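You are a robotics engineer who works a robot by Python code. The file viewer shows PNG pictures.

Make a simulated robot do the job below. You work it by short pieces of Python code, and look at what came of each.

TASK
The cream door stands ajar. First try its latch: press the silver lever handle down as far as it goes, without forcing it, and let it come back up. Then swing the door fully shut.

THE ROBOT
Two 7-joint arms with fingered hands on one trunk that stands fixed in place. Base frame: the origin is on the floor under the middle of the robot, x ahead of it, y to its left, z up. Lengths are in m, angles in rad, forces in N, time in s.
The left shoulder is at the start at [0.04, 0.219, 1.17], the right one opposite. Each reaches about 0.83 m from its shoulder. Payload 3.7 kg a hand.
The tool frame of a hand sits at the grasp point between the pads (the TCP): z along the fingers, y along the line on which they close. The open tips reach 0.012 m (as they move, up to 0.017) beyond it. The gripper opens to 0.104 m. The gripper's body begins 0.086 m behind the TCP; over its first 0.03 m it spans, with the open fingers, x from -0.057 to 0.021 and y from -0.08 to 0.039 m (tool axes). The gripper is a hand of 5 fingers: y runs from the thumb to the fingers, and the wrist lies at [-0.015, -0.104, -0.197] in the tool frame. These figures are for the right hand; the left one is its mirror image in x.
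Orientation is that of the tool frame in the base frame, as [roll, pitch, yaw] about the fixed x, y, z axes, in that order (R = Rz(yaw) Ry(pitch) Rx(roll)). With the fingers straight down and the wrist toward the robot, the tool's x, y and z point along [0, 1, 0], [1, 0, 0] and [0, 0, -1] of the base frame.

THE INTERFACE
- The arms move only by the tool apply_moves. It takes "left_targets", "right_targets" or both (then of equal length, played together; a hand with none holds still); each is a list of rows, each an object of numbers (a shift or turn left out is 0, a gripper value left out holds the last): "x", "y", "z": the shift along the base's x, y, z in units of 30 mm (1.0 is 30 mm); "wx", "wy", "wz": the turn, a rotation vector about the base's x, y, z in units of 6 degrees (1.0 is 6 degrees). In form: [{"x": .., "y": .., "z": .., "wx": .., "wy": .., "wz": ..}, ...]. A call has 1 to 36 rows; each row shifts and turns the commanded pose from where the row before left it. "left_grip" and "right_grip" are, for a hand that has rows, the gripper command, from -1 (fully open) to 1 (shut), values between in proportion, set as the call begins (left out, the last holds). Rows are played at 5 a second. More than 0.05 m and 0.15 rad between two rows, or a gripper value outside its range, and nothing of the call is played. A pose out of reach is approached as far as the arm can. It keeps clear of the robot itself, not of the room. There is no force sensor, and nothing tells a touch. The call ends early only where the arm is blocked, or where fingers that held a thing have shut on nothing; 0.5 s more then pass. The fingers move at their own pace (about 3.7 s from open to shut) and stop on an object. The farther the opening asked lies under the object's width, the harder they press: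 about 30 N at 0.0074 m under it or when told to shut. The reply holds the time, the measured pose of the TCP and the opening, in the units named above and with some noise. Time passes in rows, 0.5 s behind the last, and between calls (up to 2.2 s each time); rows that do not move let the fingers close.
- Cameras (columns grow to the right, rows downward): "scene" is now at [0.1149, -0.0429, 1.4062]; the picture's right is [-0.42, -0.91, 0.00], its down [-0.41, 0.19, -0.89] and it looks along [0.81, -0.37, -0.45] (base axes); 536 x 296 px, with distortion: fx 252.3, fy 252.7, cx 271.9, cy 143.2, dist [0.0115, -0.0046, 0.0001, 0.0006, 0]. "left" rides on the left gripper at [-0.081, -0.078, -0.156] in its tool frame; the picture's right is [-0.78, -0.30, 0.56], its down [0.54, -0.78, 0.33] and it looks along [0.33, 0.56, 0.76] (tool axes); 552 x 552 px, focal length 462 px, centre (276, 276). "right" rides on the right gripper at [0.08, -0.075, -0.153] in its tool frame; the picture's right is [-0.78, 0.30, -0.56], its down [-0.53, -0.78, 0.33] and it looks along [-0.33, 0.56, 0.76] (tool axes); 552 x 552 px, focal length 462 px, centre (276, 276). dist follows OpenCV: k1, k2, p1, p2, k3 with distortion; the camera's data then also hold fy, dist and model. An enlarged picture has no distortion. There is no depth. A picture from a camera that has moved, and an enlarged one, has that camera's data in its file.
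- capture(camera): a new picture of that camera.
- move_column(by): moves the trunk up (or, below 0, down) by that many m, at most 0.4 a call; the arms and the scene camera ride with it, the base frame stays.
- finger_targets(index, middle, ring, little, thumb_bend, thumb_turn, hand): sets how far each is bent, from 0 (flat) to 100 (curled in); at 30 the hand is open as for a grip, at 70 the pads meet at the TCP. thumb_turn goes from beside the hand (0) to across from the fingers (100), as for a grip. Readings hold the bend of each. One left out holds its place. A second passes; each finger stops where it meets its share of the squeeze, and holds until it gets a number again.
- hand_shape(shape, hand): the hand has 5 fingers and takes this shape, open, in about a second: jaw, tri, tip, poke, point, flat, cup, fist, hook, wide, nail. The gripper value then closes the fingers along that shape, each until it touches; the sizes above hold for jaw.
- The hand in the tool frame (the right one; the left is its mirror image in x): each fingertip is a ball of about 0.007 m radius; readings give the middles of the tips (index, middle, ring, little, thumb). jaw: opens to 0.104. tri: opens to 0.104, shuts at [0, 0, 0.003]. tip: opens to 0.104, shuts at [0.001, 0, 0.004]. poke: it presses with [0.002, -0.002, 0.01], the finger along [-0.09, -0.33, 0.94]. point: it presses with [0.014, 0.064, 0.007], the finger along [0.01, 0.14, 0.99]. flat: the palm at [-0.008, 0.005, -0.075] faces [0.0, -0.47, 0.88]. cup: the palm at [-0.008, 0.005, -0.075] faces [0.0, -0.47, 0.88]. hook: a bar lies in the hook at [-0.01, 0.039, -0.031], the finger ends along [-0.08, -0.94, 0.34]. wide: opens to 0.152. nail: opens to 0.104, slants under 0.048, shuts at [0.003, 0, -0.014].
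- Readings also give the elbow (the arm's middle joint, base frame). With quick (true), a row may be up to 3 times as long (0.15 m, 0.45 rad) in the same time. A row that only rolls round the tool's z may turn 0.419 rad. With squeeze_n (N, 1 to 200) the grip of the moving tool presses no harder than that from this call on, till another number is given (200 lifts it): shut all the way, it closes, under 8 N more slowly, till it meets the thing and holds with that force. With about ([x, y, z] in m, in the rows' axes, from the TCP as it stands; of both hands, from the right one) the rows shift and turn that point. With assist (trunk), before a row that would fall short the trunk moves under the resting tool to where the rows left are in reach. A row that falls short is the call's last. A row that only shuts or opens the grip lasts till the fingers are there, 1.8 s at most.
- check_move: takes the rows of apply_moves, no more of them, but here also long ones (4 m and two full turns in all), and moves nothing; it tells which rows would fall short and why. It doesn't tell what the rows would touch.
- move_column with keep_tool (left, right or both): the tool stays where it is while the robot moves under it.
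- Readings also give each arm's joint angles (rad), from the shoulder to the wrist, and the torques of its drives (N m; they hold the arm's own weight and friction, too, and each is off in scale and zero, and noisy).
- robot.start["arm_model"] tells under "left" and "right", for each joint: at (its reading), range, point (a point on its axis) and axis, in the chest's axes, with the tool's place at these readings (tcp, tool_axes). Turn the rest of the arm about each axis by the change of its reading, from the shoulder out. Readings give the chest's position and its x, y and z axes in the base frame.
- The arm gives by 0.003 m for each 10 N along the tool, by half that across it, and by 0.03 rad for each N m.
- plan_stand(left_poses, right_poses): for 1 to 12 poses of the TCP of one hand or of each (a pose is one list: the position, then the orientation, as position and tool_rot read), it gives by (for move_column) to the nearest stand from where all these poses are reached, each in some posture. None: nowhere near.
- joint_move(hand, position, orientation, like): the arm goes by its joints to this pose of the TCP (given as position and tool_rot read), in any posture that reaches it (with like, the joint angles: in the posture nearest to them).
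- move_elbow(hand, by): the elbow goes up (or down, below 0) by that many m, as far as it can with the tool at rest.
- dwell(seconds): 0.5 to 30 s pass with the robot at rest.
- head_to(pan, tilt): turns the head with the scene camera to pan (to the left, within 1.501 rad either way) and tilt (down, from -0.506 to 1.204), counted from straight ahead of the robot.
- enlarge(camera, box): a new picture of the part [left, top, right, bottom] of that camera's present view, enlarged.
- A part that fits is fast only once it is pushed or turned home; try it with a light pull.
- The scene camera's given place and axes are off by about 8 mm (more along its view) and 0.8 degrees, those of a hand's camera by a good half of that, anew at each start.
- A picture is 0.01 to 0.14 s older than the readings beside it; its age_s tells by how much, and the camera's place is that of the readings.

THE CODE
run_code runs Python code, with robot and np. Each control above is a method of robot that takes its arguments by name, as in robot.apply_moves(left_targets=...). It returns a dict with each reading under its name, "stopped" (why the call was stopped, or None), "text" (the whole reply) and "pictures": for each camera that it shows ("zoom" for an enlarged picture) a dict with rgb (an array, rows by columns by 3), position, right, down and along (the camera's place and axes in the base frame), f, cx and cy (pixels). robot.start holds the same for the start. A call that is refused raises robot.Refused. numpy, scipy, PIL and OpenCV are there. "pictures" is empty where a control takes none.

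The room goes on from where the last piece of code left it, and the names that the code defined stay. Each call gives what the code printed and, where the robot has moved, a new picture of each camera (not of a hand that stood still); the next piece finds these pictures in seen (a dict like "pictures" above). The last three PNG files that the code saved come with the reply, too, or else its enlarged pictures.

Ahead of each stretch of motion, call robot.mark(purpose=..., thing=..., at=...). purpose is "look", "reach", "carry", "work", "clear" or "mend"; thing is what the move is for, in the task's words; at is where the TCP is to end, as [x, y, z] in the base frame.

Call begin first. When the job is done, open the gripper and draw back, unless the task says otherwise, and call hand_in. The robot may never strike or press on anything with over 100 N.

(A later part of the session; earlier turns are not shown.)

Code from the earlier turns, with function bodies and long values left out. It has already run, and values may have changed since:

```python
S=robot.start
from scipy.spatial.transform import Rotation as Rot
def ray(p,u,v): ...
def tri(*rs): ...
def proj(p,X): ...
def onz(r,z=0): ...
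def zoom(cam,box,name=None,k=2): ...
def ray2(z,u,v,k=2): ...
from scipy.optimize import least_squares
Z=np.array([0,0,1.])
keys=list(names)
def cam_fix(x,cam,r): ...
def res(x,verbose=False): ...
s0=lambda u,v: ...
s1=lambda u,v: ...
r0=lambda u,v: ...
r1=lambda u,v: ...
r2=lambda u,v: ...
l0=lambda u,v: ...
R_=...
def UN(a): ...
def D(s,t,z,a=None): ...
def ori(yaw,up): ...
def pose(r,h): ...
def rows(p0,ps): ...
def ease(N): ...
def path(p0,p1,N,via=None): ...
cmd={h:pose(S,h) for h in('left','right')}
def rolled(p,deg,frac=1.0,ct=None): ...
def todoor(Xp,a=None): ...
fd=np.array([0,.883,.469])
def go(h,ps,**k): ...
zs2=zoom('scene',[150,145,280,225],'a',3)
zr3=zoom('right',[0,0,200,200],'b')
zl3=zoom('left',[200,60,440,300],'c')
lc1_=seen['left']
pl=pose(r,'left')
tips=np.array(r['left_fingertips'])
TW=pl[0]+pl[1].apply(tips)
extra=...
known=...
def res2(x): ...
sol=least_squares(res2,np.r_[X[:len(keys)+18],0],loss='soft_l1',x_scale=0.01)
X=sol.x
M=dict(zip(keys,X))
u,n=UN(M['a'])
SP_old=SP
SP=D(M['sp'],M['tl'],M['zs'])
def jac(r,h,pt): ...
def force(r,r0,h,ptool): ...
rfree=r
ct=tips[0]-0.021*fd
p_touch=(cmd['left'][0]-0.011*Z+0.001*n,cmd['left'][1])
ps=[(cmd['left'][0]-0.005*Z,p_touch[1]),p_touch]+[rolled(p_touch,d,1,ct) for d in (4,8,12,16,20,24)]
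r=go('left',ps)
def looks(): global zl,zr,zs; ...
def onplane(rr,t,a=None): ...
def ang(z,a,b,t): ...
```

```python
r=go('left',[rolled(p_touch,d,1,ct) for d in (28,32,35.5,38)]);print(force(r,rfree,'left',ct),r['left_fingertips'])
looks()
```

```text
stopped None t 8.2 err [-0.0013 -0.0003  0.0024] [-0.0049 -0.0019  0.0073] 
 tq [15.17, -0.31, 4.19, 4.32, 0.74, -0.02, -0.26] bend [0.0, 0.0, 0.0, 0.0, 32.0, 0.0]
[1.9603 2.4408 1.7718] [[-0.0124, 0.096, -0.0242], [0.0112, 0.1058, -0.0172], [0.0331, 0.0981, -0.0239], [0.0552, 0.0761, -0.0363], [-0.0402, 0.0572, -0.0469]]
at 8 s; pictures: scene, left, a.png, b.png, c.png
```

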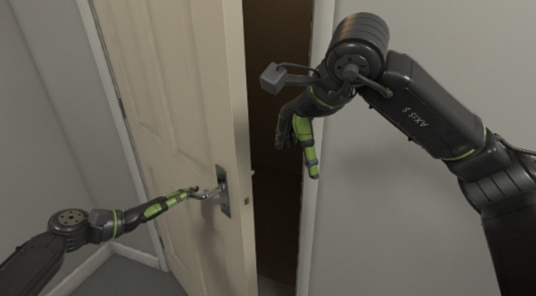

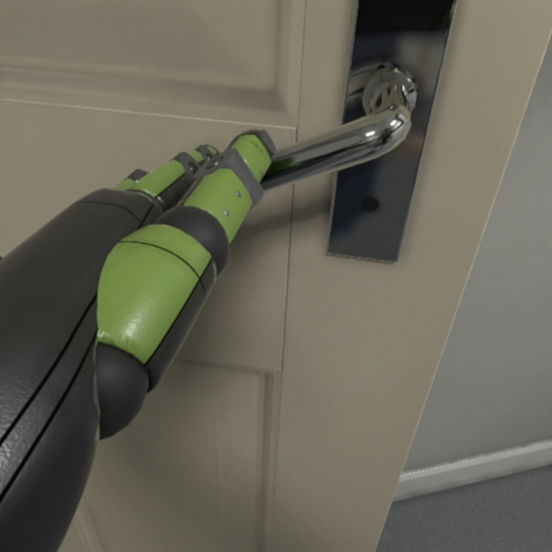

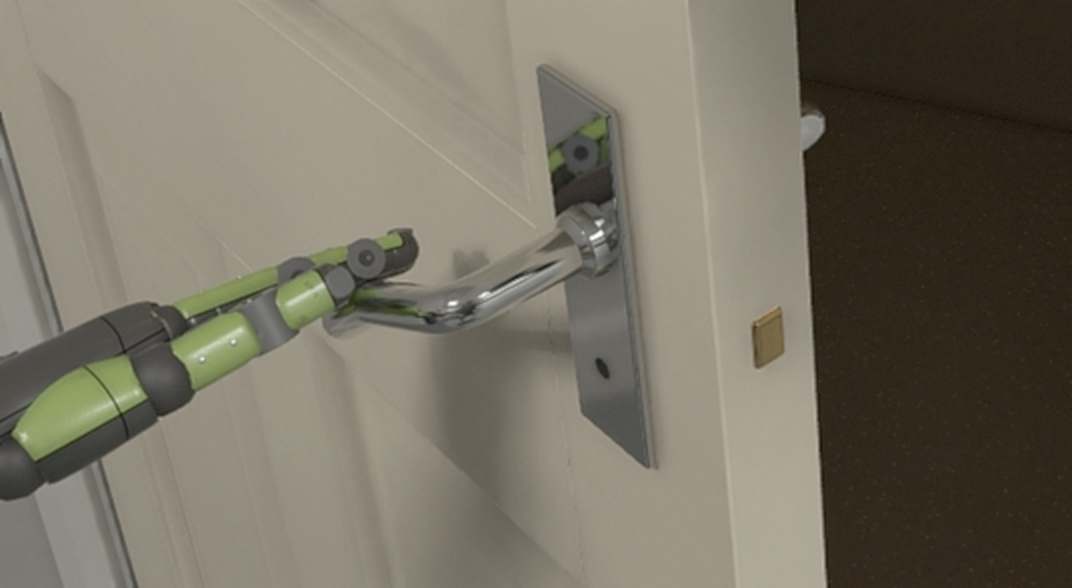

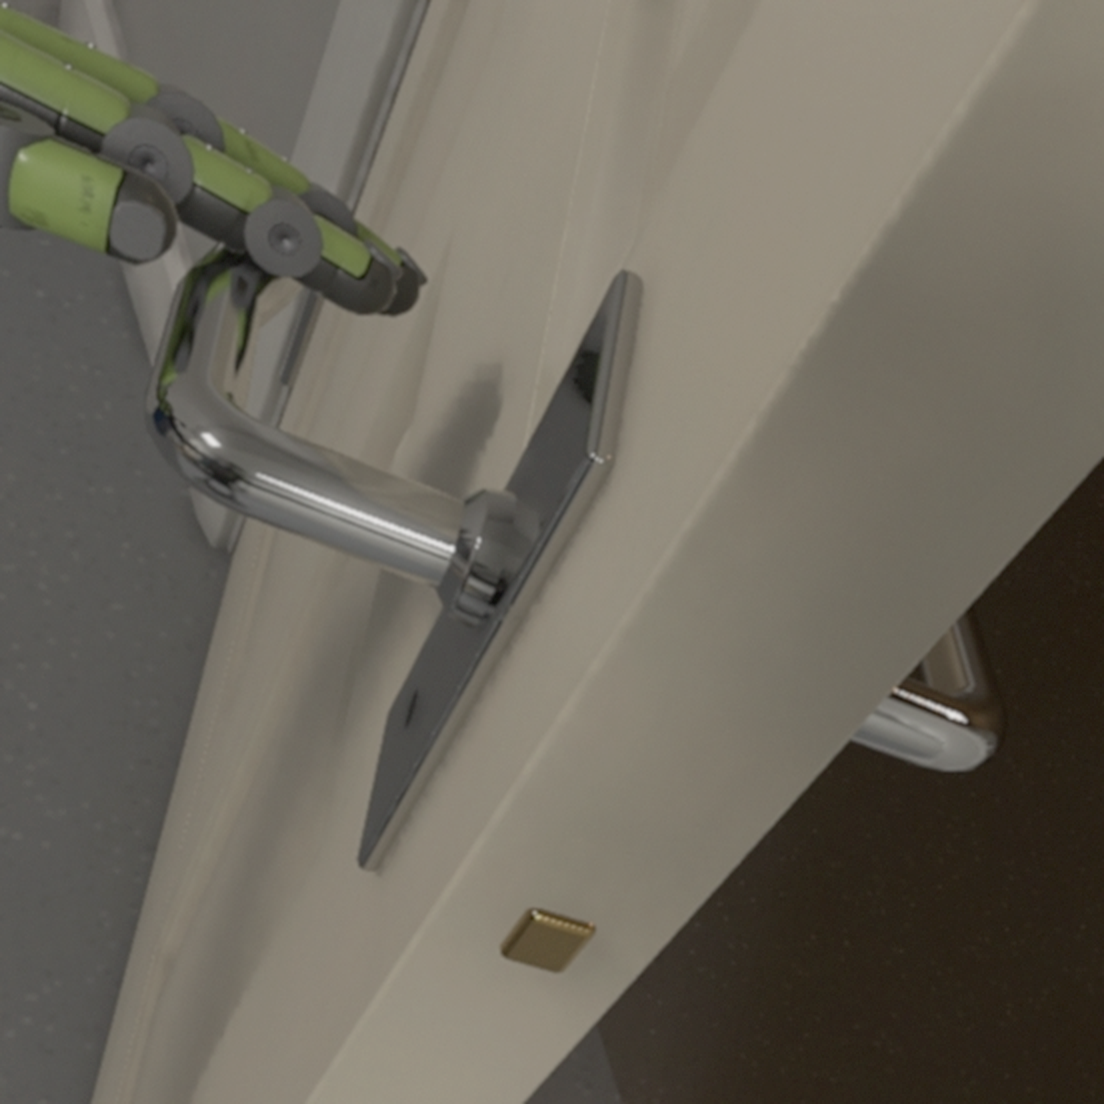

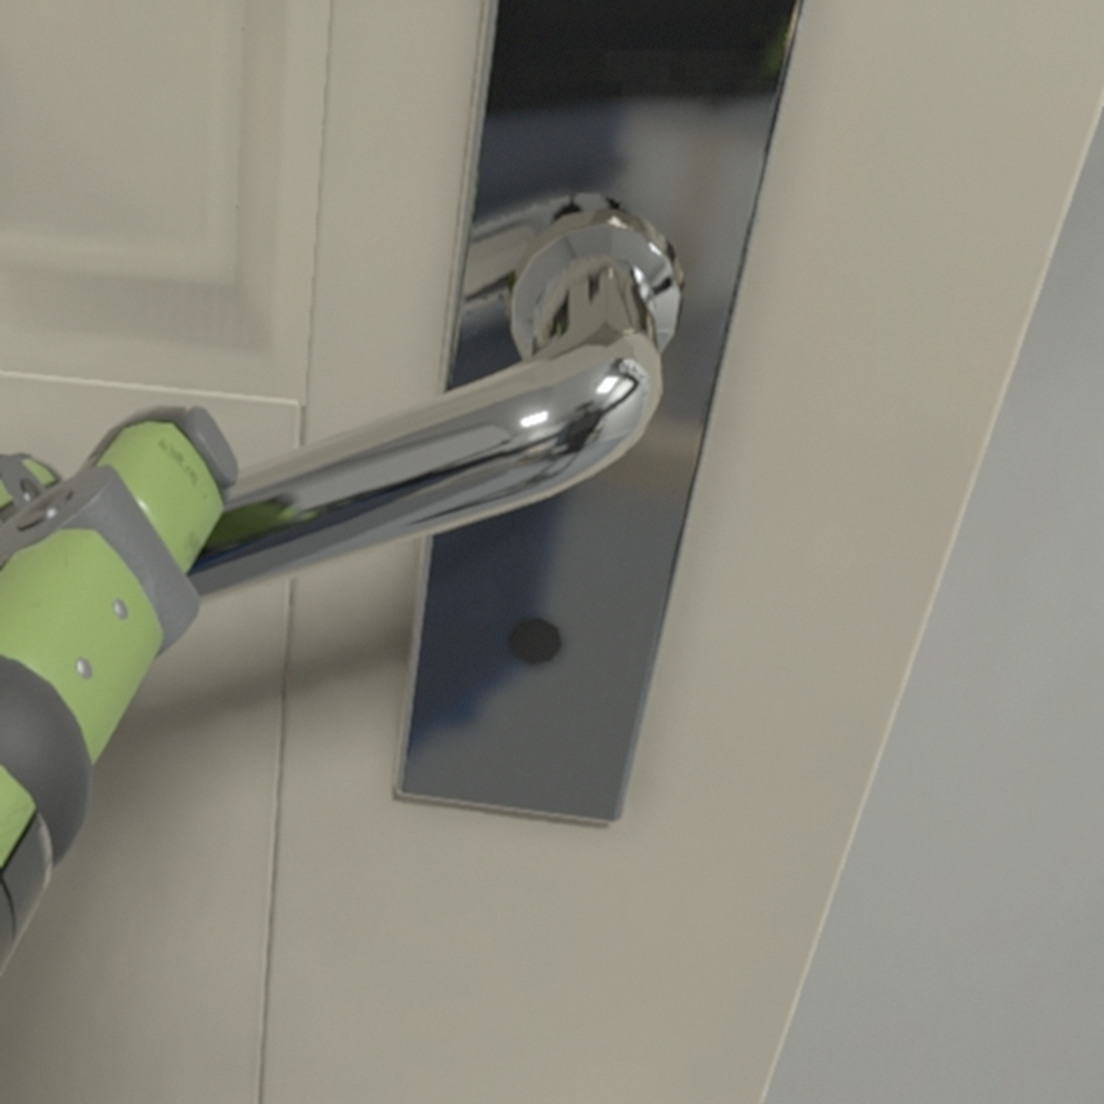

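```python
print('before',ang(zl,(490,516),(215,599),M['tl']),ang(zl,(445,394),(245,467),M['tl']))
r=go('left',[rolled(p_touch,d,1,ct) for d in (40,42,44)]);print(force(r,rfree,'left',ct),r['left_fingertips'])
looks()
```

```text
before 24.090651229085037 25.588471217465937
stopped None t 9.4 err [0.0002 0.0005 0.0021] [0.0016 0.0004 0.0058] 
 tq [15.4, -1.53, 4.33, 4.38, 0.89, -0.28, -0.26] bend [0.0, 1.0, 0.0, 0.0, 32.0, 0.0]
[2.8092 3.3261 1.2541] [[-0.0122, 0.0963, -0.025], [0.0095, 0.1047, -0.0187], [0.0335, 0.0981, -0.0258], [0.0552, 0.0761, -0.0363], [-0.0402, 0.0572, -0.0469]]
at 9 s; pictures: scene, left, a.png, b.png, c.png
```

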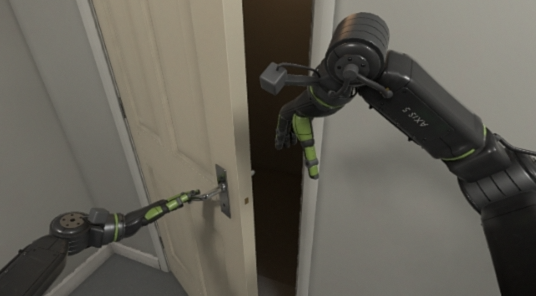

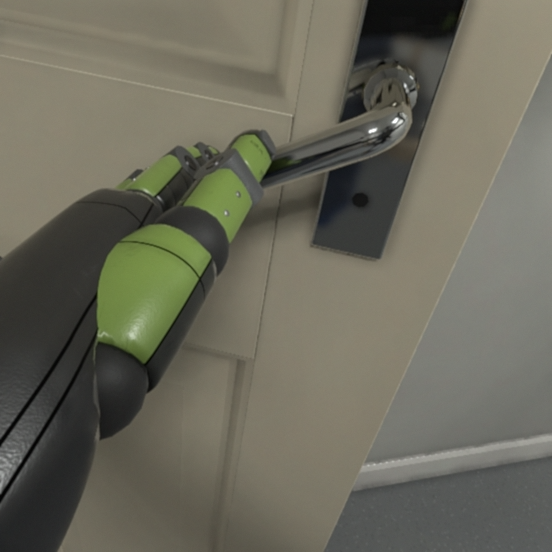

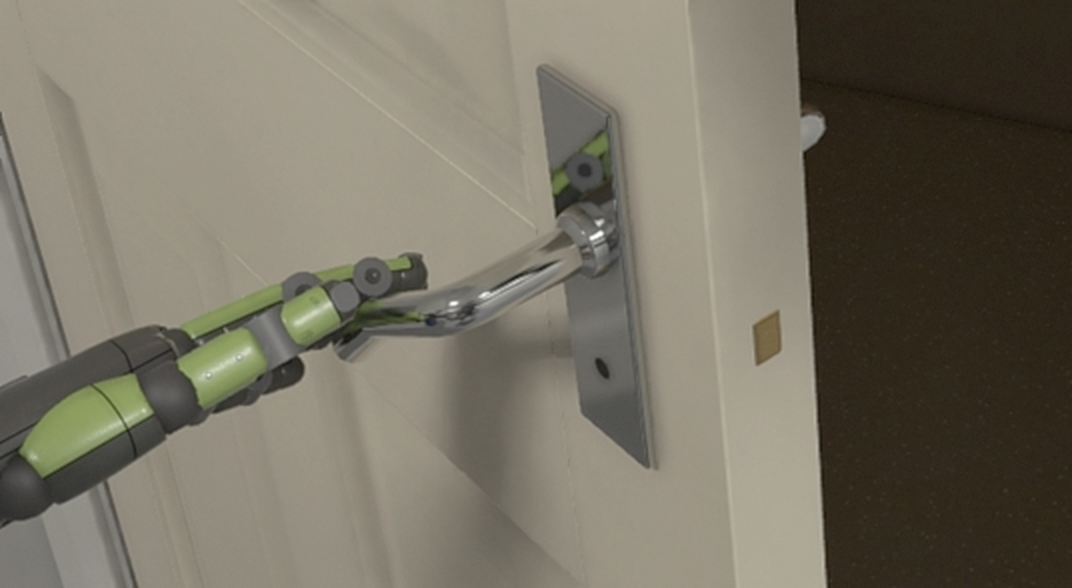

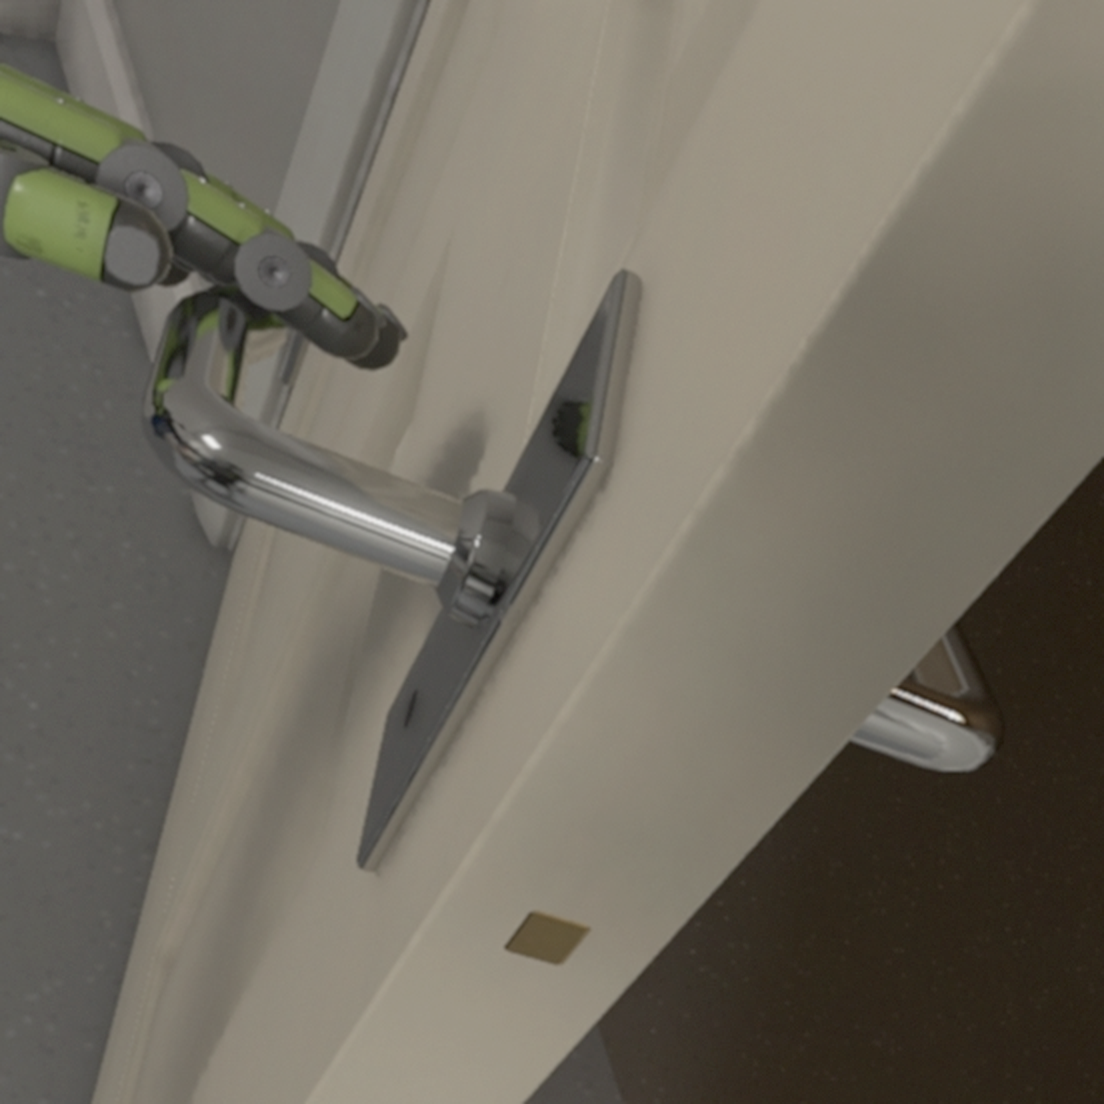

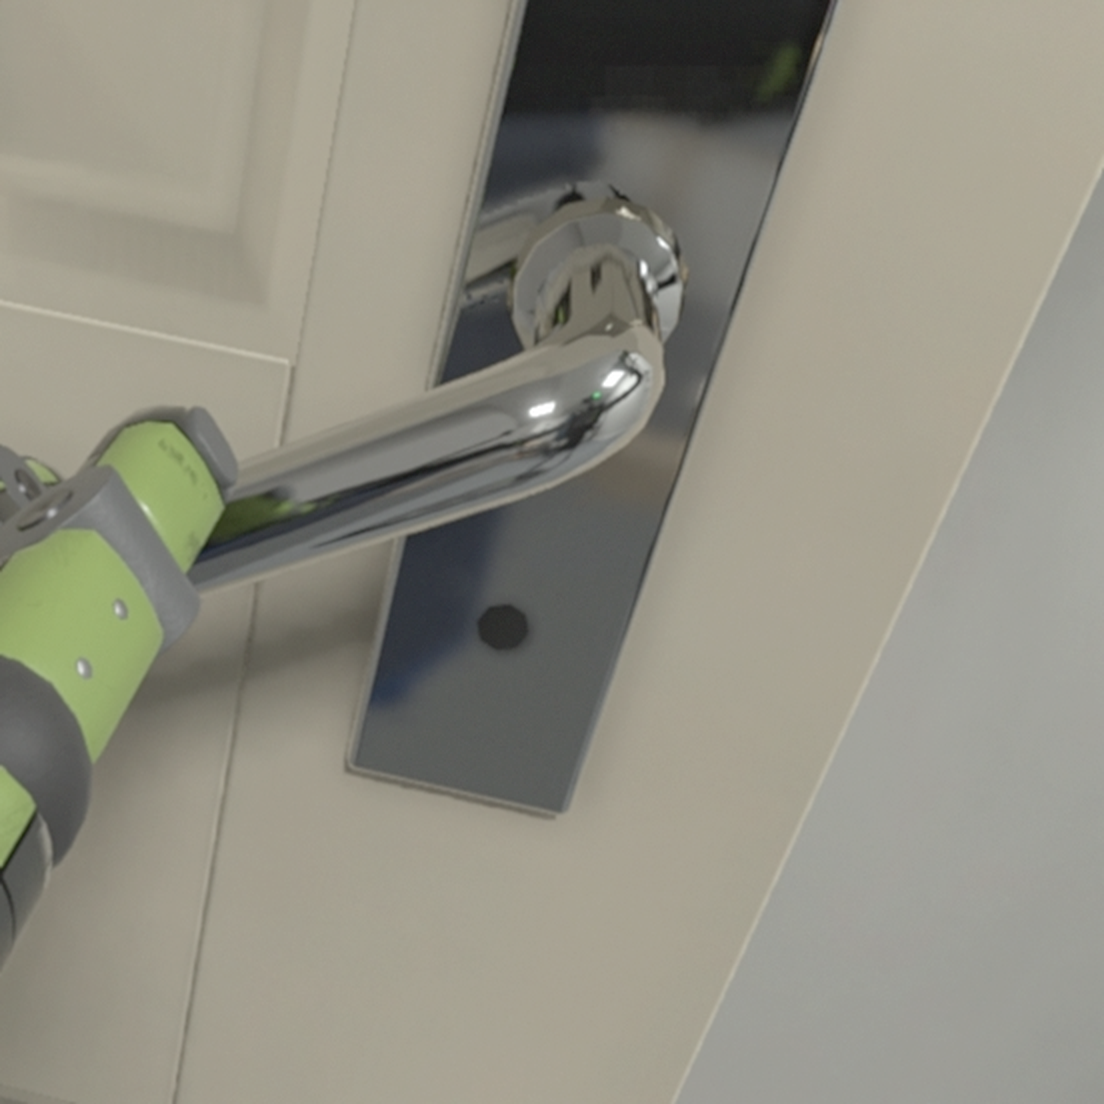

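```python
print('before',ang(zl,(490,509),(215,594),M['tl']),ang(zl,(430,390),(245,461),M['tl']))
r=go('left',[rolled(p_touch,d,1,ct) for d in (46,47.7,49)]);print(force(r,rfree,'left',ct),r['left_fingertips'])
looks()
```

```text
before 30.510688546853334 32.52034470575563
stopped None t 10.5 err [-0.0005  0.0015  0.0003] [0.0013 0.0001 0.0101] 
 tq [14.7, -1.06, 3.87, 4.93, 0.82, -0.45, -0.32] bend [0.0, 0.0, 1.0, 0.0, 32.0, 0.0]
[3.908  2.8796 1.5206] [[-0.011, 0.0961, -0.0249], [0.0113, 0.1081, -0.0205], [0.0331, 0.0972, -0.0254], [0.0552, 0.0761, -0.0363], [-0.0402, 0.0572, -0.0469]]
at 11 s; pictures: scene, left, a.png, b.png, c.png
```

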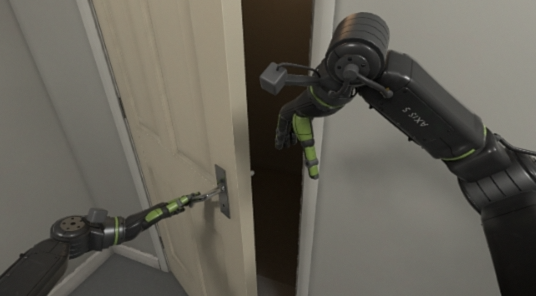

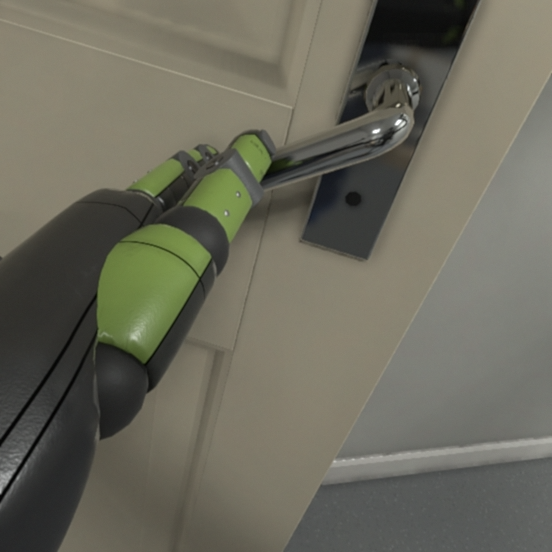

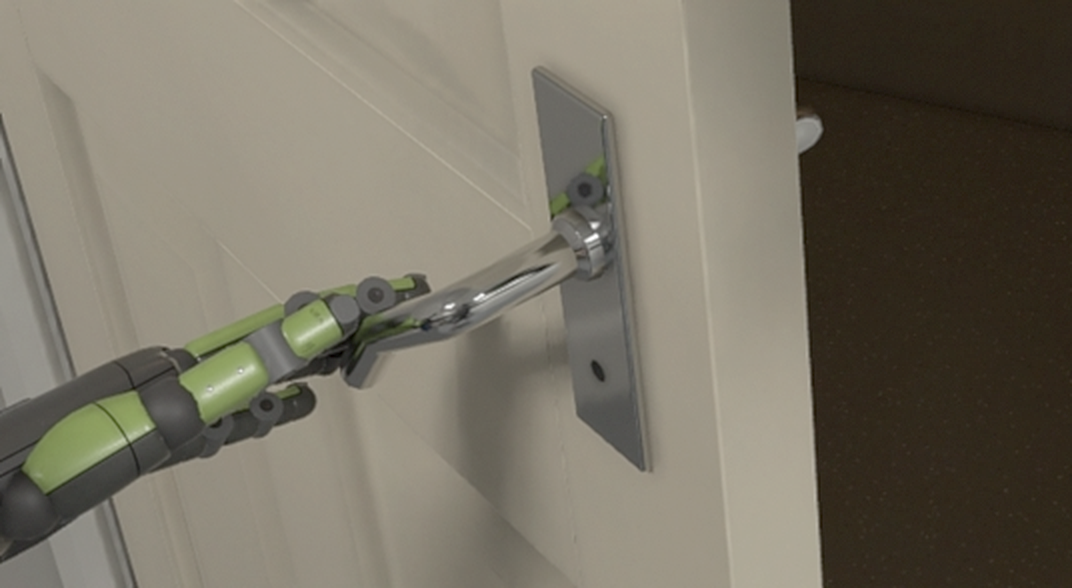

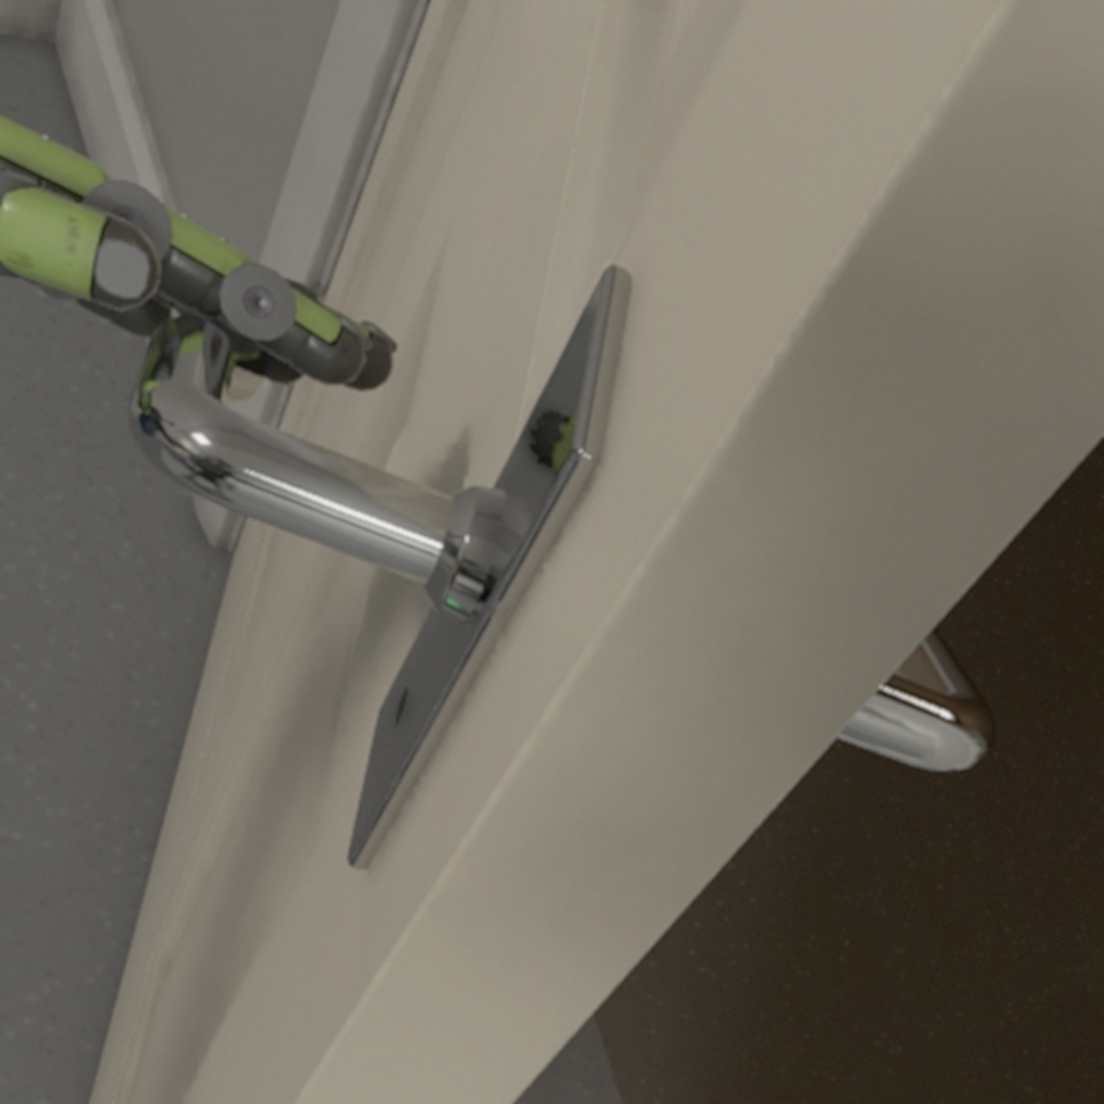

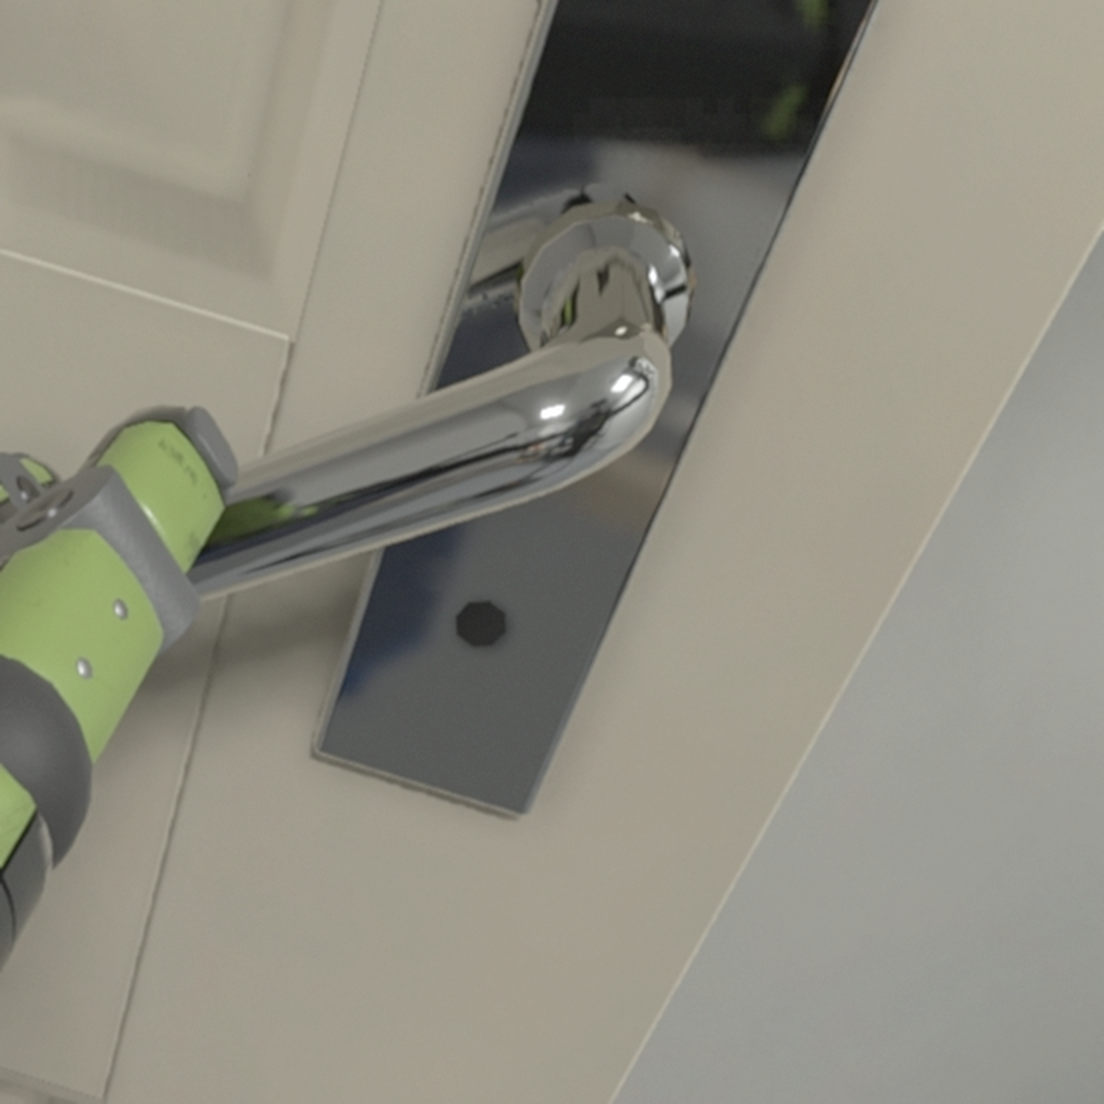

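```python
print('before',ang(zl,(490,514),(215,598),M['tl']+.002),ang(zl,(420,398),(245,465),M['tl']+.002))
print(robot.check_move(left_targets=rows(cmd['left'],[rolled(p_touch,d,1,ct) for d in (51,54,58,62,66,70)]))['text'])
r=go('left',[rolled(p_touch,d,1,ct) for d in (51,52.7,54)]);print(force(r,rfree,'left',ct),r['left_fingertips'])
looks()
```

```text
before 35.4576267603743 37.58706586030915
every row is in reach
left fingertips at the last pose, as now bent (base frame): [[0.658, -0.099, 0.952], [0.669, -0.103, 0.93], [0.666, -0.088, 0.91], [0.66, -0.061, 0.893], [0.632, -0.065, 0.986]]
stopped None t 11.8 err [0.0033 0.0022 0.0052] [-0.0099 -0.0143  0.0229] 
 tq [10.55, -5.71, 0.87, 5.43, 0.03, -1.91, -0.4] bend [0.0, 0.0, 0.0, 0.0, 32.0, 0.0]
[7.6702 9.0314 6.6928] [[-0.0112, 0.0969, -0.0252], [0.0102, 0.1085, -0.0237], [0.033, 0.0985, -0.0256], [0.0552, 0.0761, -0.0363], [-0.0402, 0.0572, -0.0469]]
at 12 s; pictures: scene, left, a.png, b.png, c.png
```

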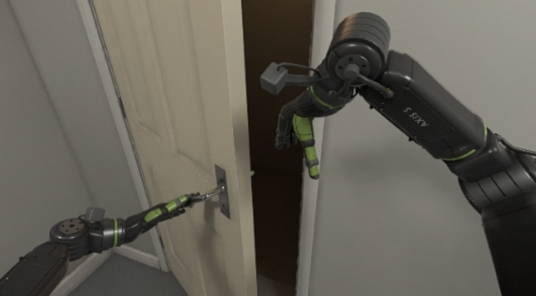

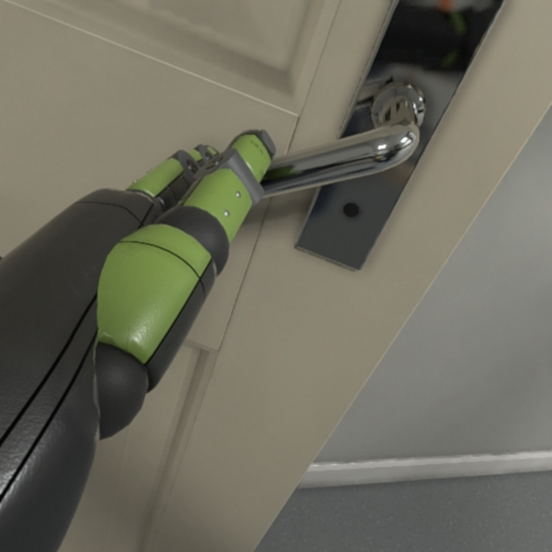

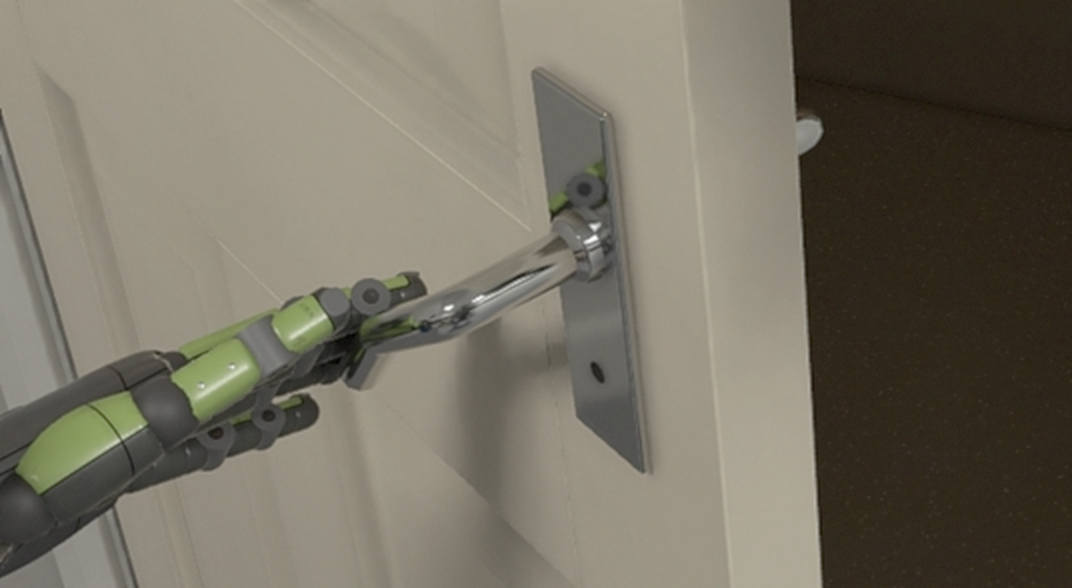

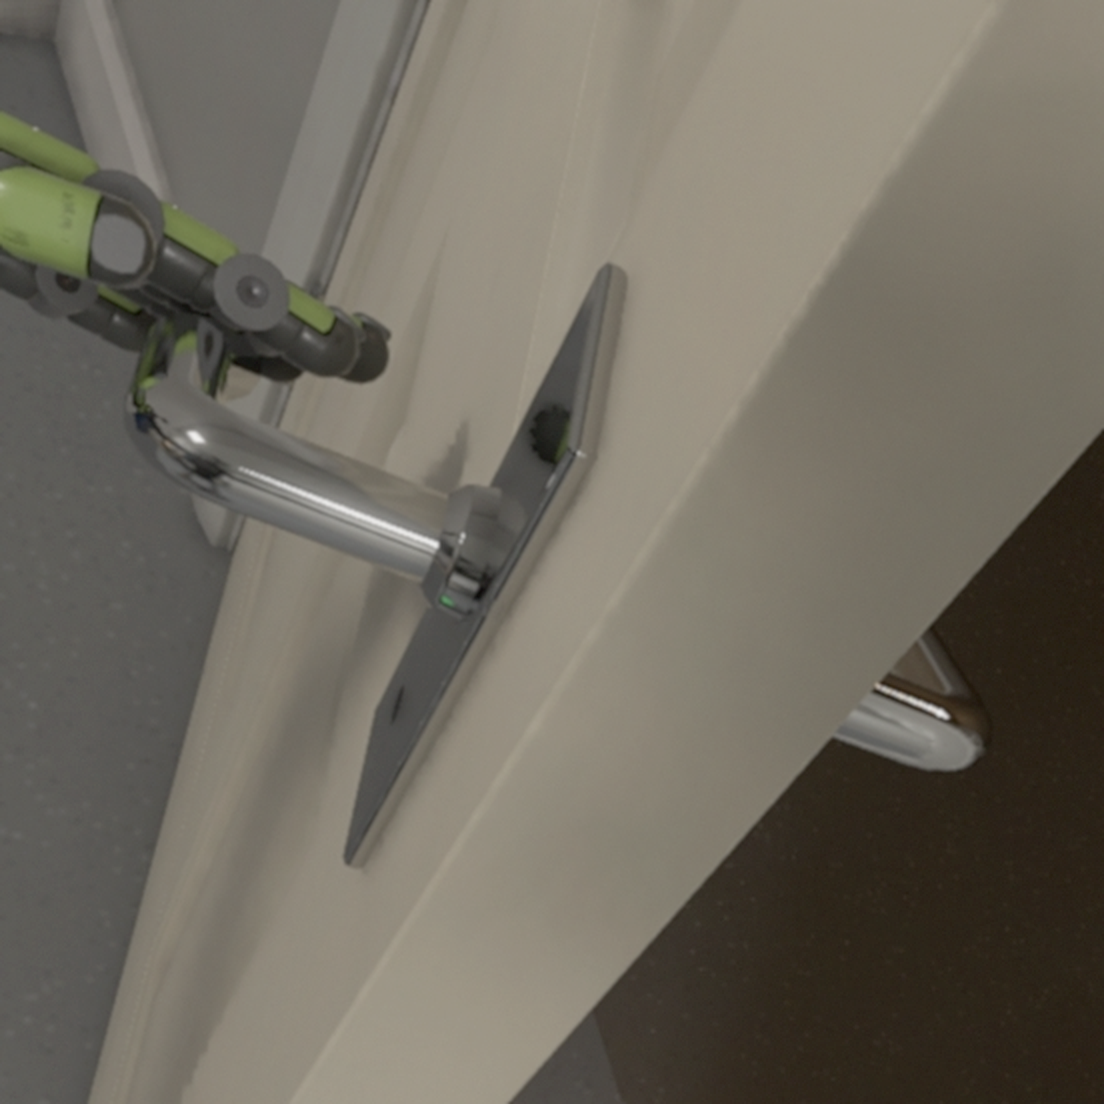

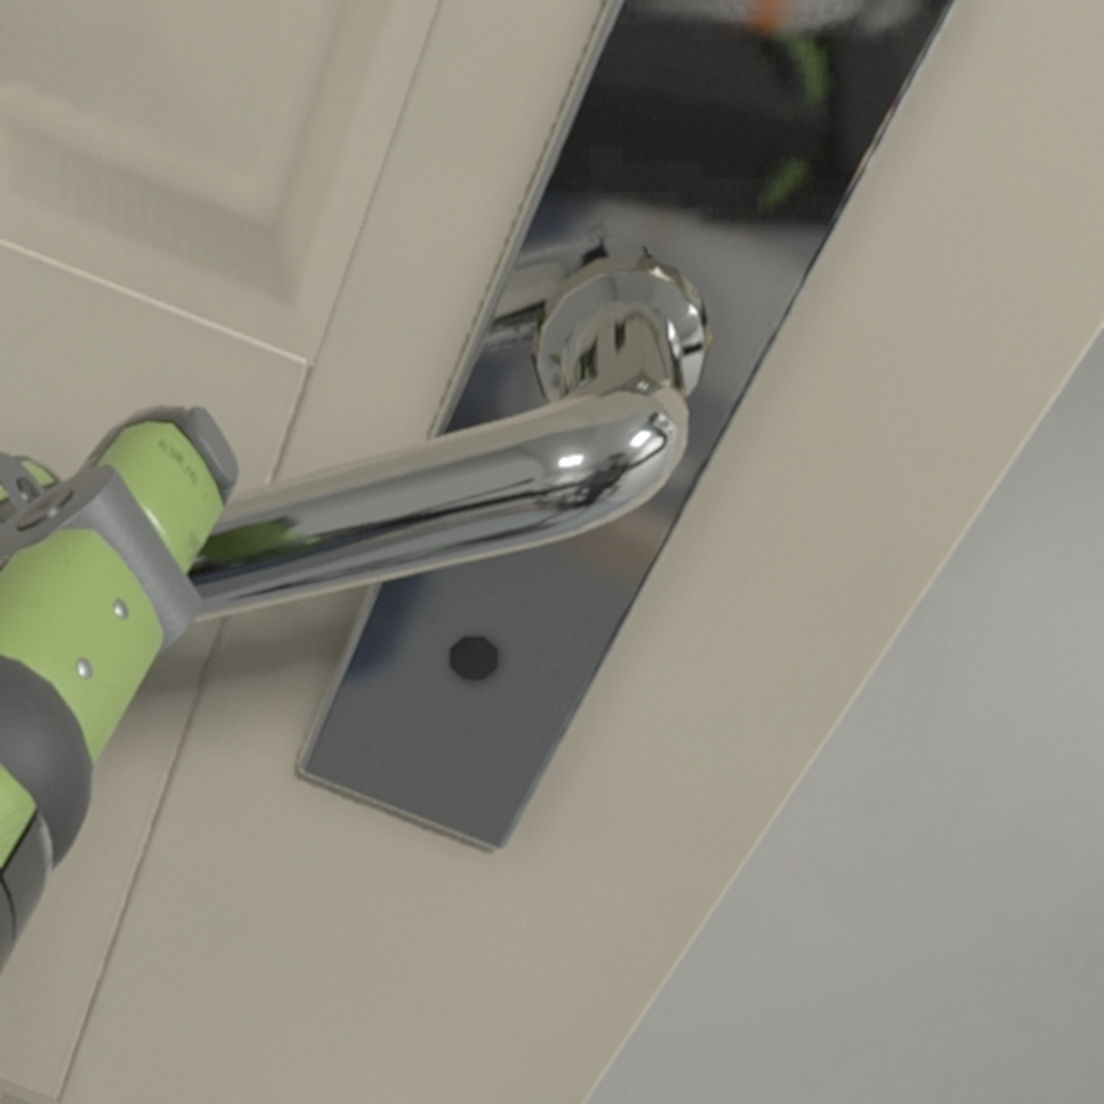

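```python
print('at stop',ang(zl,(490,557),(215,617),M['tl']+.003),ang(zl,(430,439),(245,488),M['tl']+.003))
ps=[rolled(p_touch,54-54*t,1,ct) for t in ease(10)]
ps=[(p[0]+0.002*n*min(1,(i+1)/6)*0+0.006*Z*max(0,i-7)/2,p[1]) for i,p in enumerate(ps)]
robot.mark(purpose='work',thing='silver lever handle',at=ps[-1][0].tolist())
r=go('left',ps);print(force(r,rfree,'left',ct))
p=pose(r,'left');print(todoor(p[0]+p[1].apply(np.array(r['left_fingertips']))))
if r['stopped'] is None:
    end=(np.array([0.51,0.21,0.99]),cmd['left'][1])
    robot.mark(purpose='clear',thing='silver lever handle',at=end[0].tolist())
    r=go('left',path(cmd['left'],end,10,via=[cmd['left'][0]+0.08*n+0.03*Z]))
zs=zoom('scene',[150,155,280,235],'a',2);zr=zoom('right',[0,0,276,276],'b')
```

```text
at stop 35.44911484881106 36.37754442240206
stopped None t 14.3 err [-0.0021 -0.0008 -0.0004] [-0.0015  0.0005  0.0011] 
 tq [16.03, 1.74, 6.49, 3.93, 0.75, 0.53, -0.19] bend [0.0, 0.0, 2.0, 0.0, 32.0, 0.0]
[ 1.188  -1.1161 -0.1127]
[[0.0811 0.033  0.0258]
 [0.1045 0.0271 0.0259]
 [0.1226 0.0404 0.0187]
 [0.1423 0.068  0.0211]
 [0.0448 0.0729 0.027 ]]
stopped None t 17.4 err [-0.002  -0.001   0.0006] [-0.0061  0.0025  0.0003] 
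 tq [9.7, 8.09, 7.65, 2.47, 0.74, 0.64, -0.07] bend [0.0, 0.0, 2.0, 0.0, 32.0, 0.0]
at 17 s; pictures: scene, left, a.png, b.png
```

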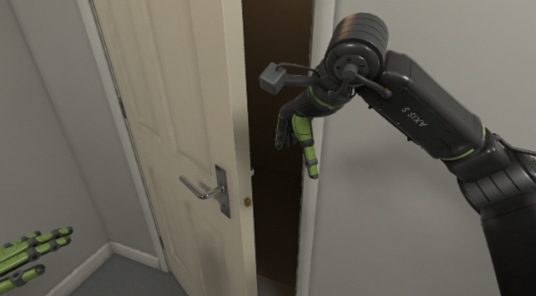

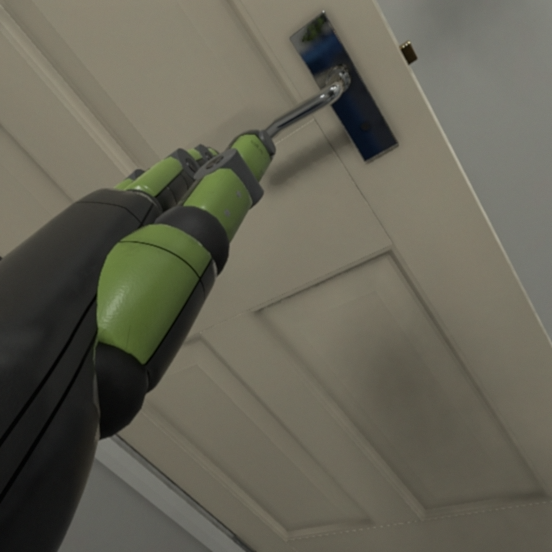

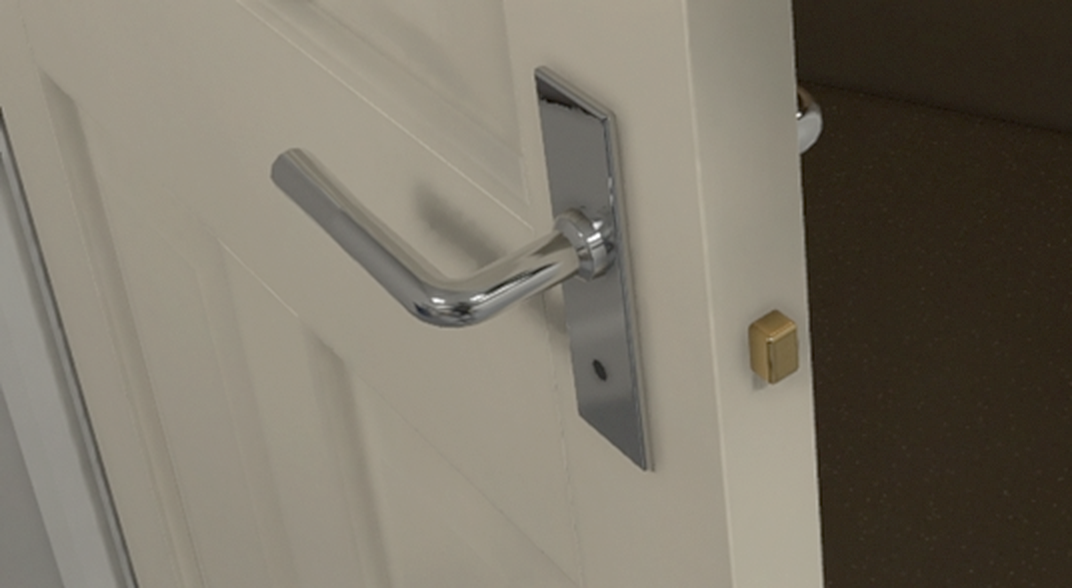

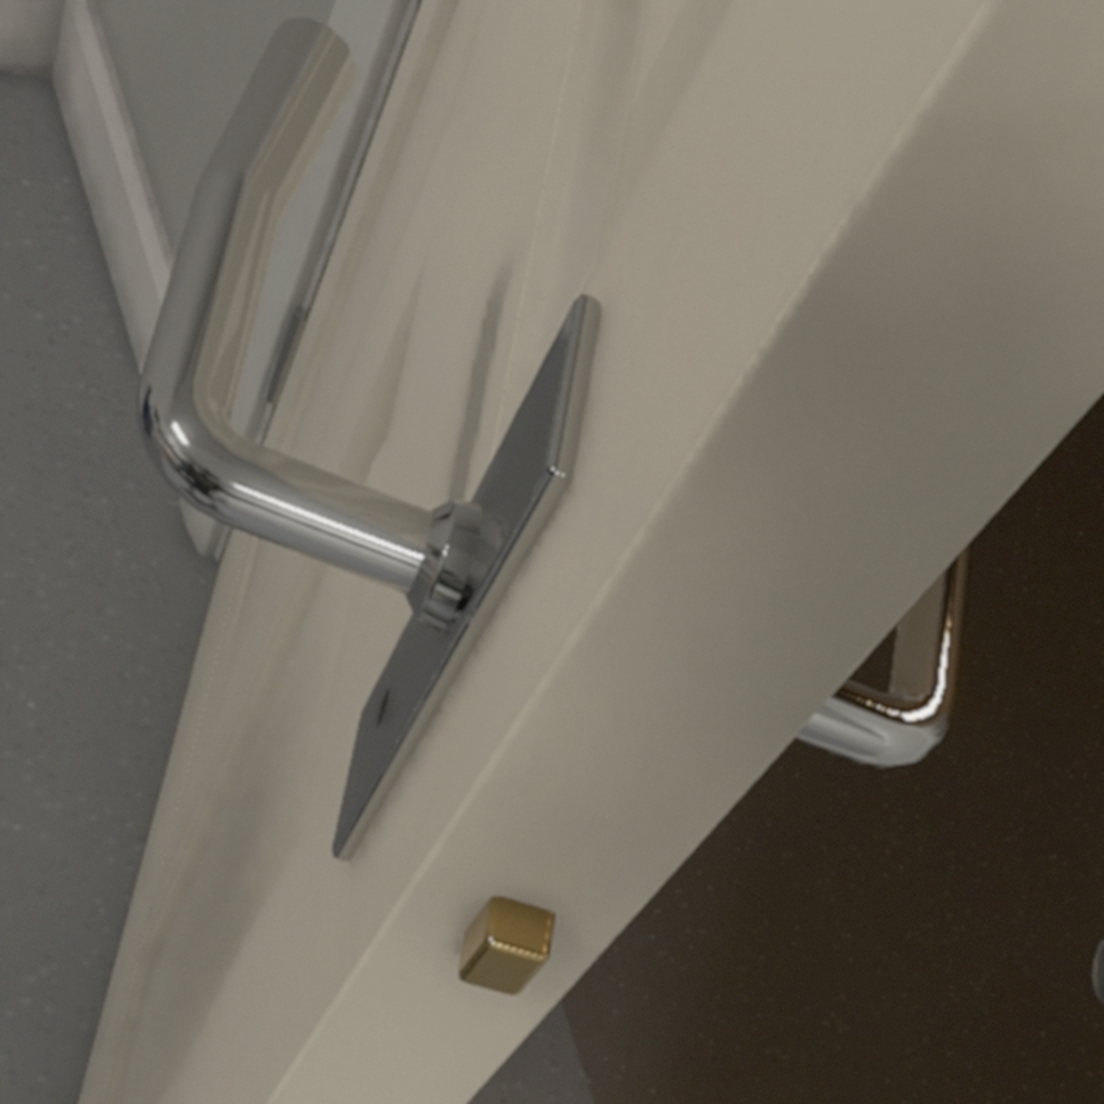

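```python
a0=M['a']-0.005
rt=np.array(r['right_fingertips']);tp=rt[1]
hand_pts=np.vstack([rt,[[x,y,z] for x in(-0.058,0.024) for y,z in((0.074,-0.01),(0.066,-0.05),(0.039,-0.086),(-0.08,-0.116))],[0.08,-0.075,-0.153],[-0.015,-0.104,-0.197]])
def clear(q,a):
    d=todoor(q[0]+q[1].apply(hand_pts),a);e=M['sp']-M['W']
    return np.hypot(np.maximum(e-d[:,0],0),np.maximum(np.maximum(d[:,1],-M['T']-d[:,1]),0)).min()
def push(a,off=0.):
    f=np.clip((a-a0)/(M['w']-0.06-a0),0,1);R=ori(-38-7*f,65)
    return D(0.705,M['tf']+0.007+off,1.19,a)-R.apply(tp),R
pre=push(a0,0.025)
A=(cmd['right'][0]+cmd['right'][1].apply(tp),cmd['right'][1]);B=(pre[0]+pre[1].apply(tp),pre[1])
app=[(p-R.apply(tp),R) for p,R in path(A,B,15,via=[[0.495,-0.12,1.17],[0.57,-0.05,1.19]])]
print([round(clear(q,a0),3) for q in app])
print(np.array([np.r_[q[0],q[0]+q[1].apply(hand_pts[-2]),q[0]+q[1].apply(hand_pts[-1])] for q in app]))
print(robot.check_move(right_targets=rows(cmd['right'],app+[push(a) for a in np.linspace(a0,M['w']+0.03,16)]))['text'])
print(max(np.linalg.norm([w['wx'],w['wy'],w['wz']])*6 for w in rows(cmd['right'],app)))
```

```text
[np.float64(0.049), np.float64(0.044), np.float64(0.037), np.float64(0.037), np.float64(0.047), np.float64(0.046), np.float64(0.038), np.float64(0.035), np.float64(0.036), np.float64(0.037), np.float64(0.036), np.float64(0.031), np.float64(0.025), np.float64(0.018), np.float64(0.013)]
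[[ 0.4609 -0.2389  1.1626  0.3823 -0.1554  1.312   0.35   -0.2493  1.3561]
 [ 0.4589 -0.2182  1.161   0.3753 -0.1299  1.3047  0.3382 -0.2221  1.3487]
 [ 0.4585 -0.1934  1.159   0.369  -0.0991  1.2951  0.3258 -0.1888  1.3385]
 [ 0.4607 -0.1667  1.1568  0.3652 -0.0651  1.2833  0.3152 -0.1518  1.3255]
 [ 0.4663 -0.1401  1.1546  0.3654 -0.0305  1.2697  0.308  -0.1135  1.3098]
 [ 0.4757 -0.1155  1.1525  0.3704  0.0026  1.2545  0.3055 -0.0762  1.2916]
 [ 0.4885 -0.0944  1.1504  0.3805  0.0322  1.2383  0.3083 -0.0419  1.2713]
 [ 0.5042 -0.0781  1.1484  0.3953  0.0569  1.2215  0.3164 -0.0123  1.2497]
 [ 0.5219 -0.0671  1.1466  0.4138  0.0756  1.2048  0.3291  0.0114  1.2273]
 [ 0.5403 -0.0616  1.1448  0.4347  0.0879  1.1887  0.3452  0.0286  1.2052]
 [ 0.5583 -0.0612  1.1431  0.4566  0.0942  1.1737  0.3633  0.0395  1.1842]
 [ 0.5748 -0.0646  1.1415  0.4777  0.0955  1.1604  0.3817  0.0449  1.1651]
 [ 0.5889 -0.0706  1.1401  0.4965  0.0931  1.1493  0.3986  0.046   1.1487]
 [ 0.5999 -0.0773  1.139   0.5117  0.089   1.1406  0.4128  0.0445  1.1358]
 [ 0.6072 -0.0828  1.1381  0.5222  0.0851  1.1348  0.4226  0.0424  1.1271]]
every row is in reach
right fingertips at the last pose, as now bent (base frame): [[0.821, -0.394, 1.191], [0.81, -0.407, 1.191], [0.795, -0.416, 1.193], [0.772, -0.414, 1.199], [0.781, -0.363, 1.085]]
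6.548791794226932
at 17 s; pictures: scene
```

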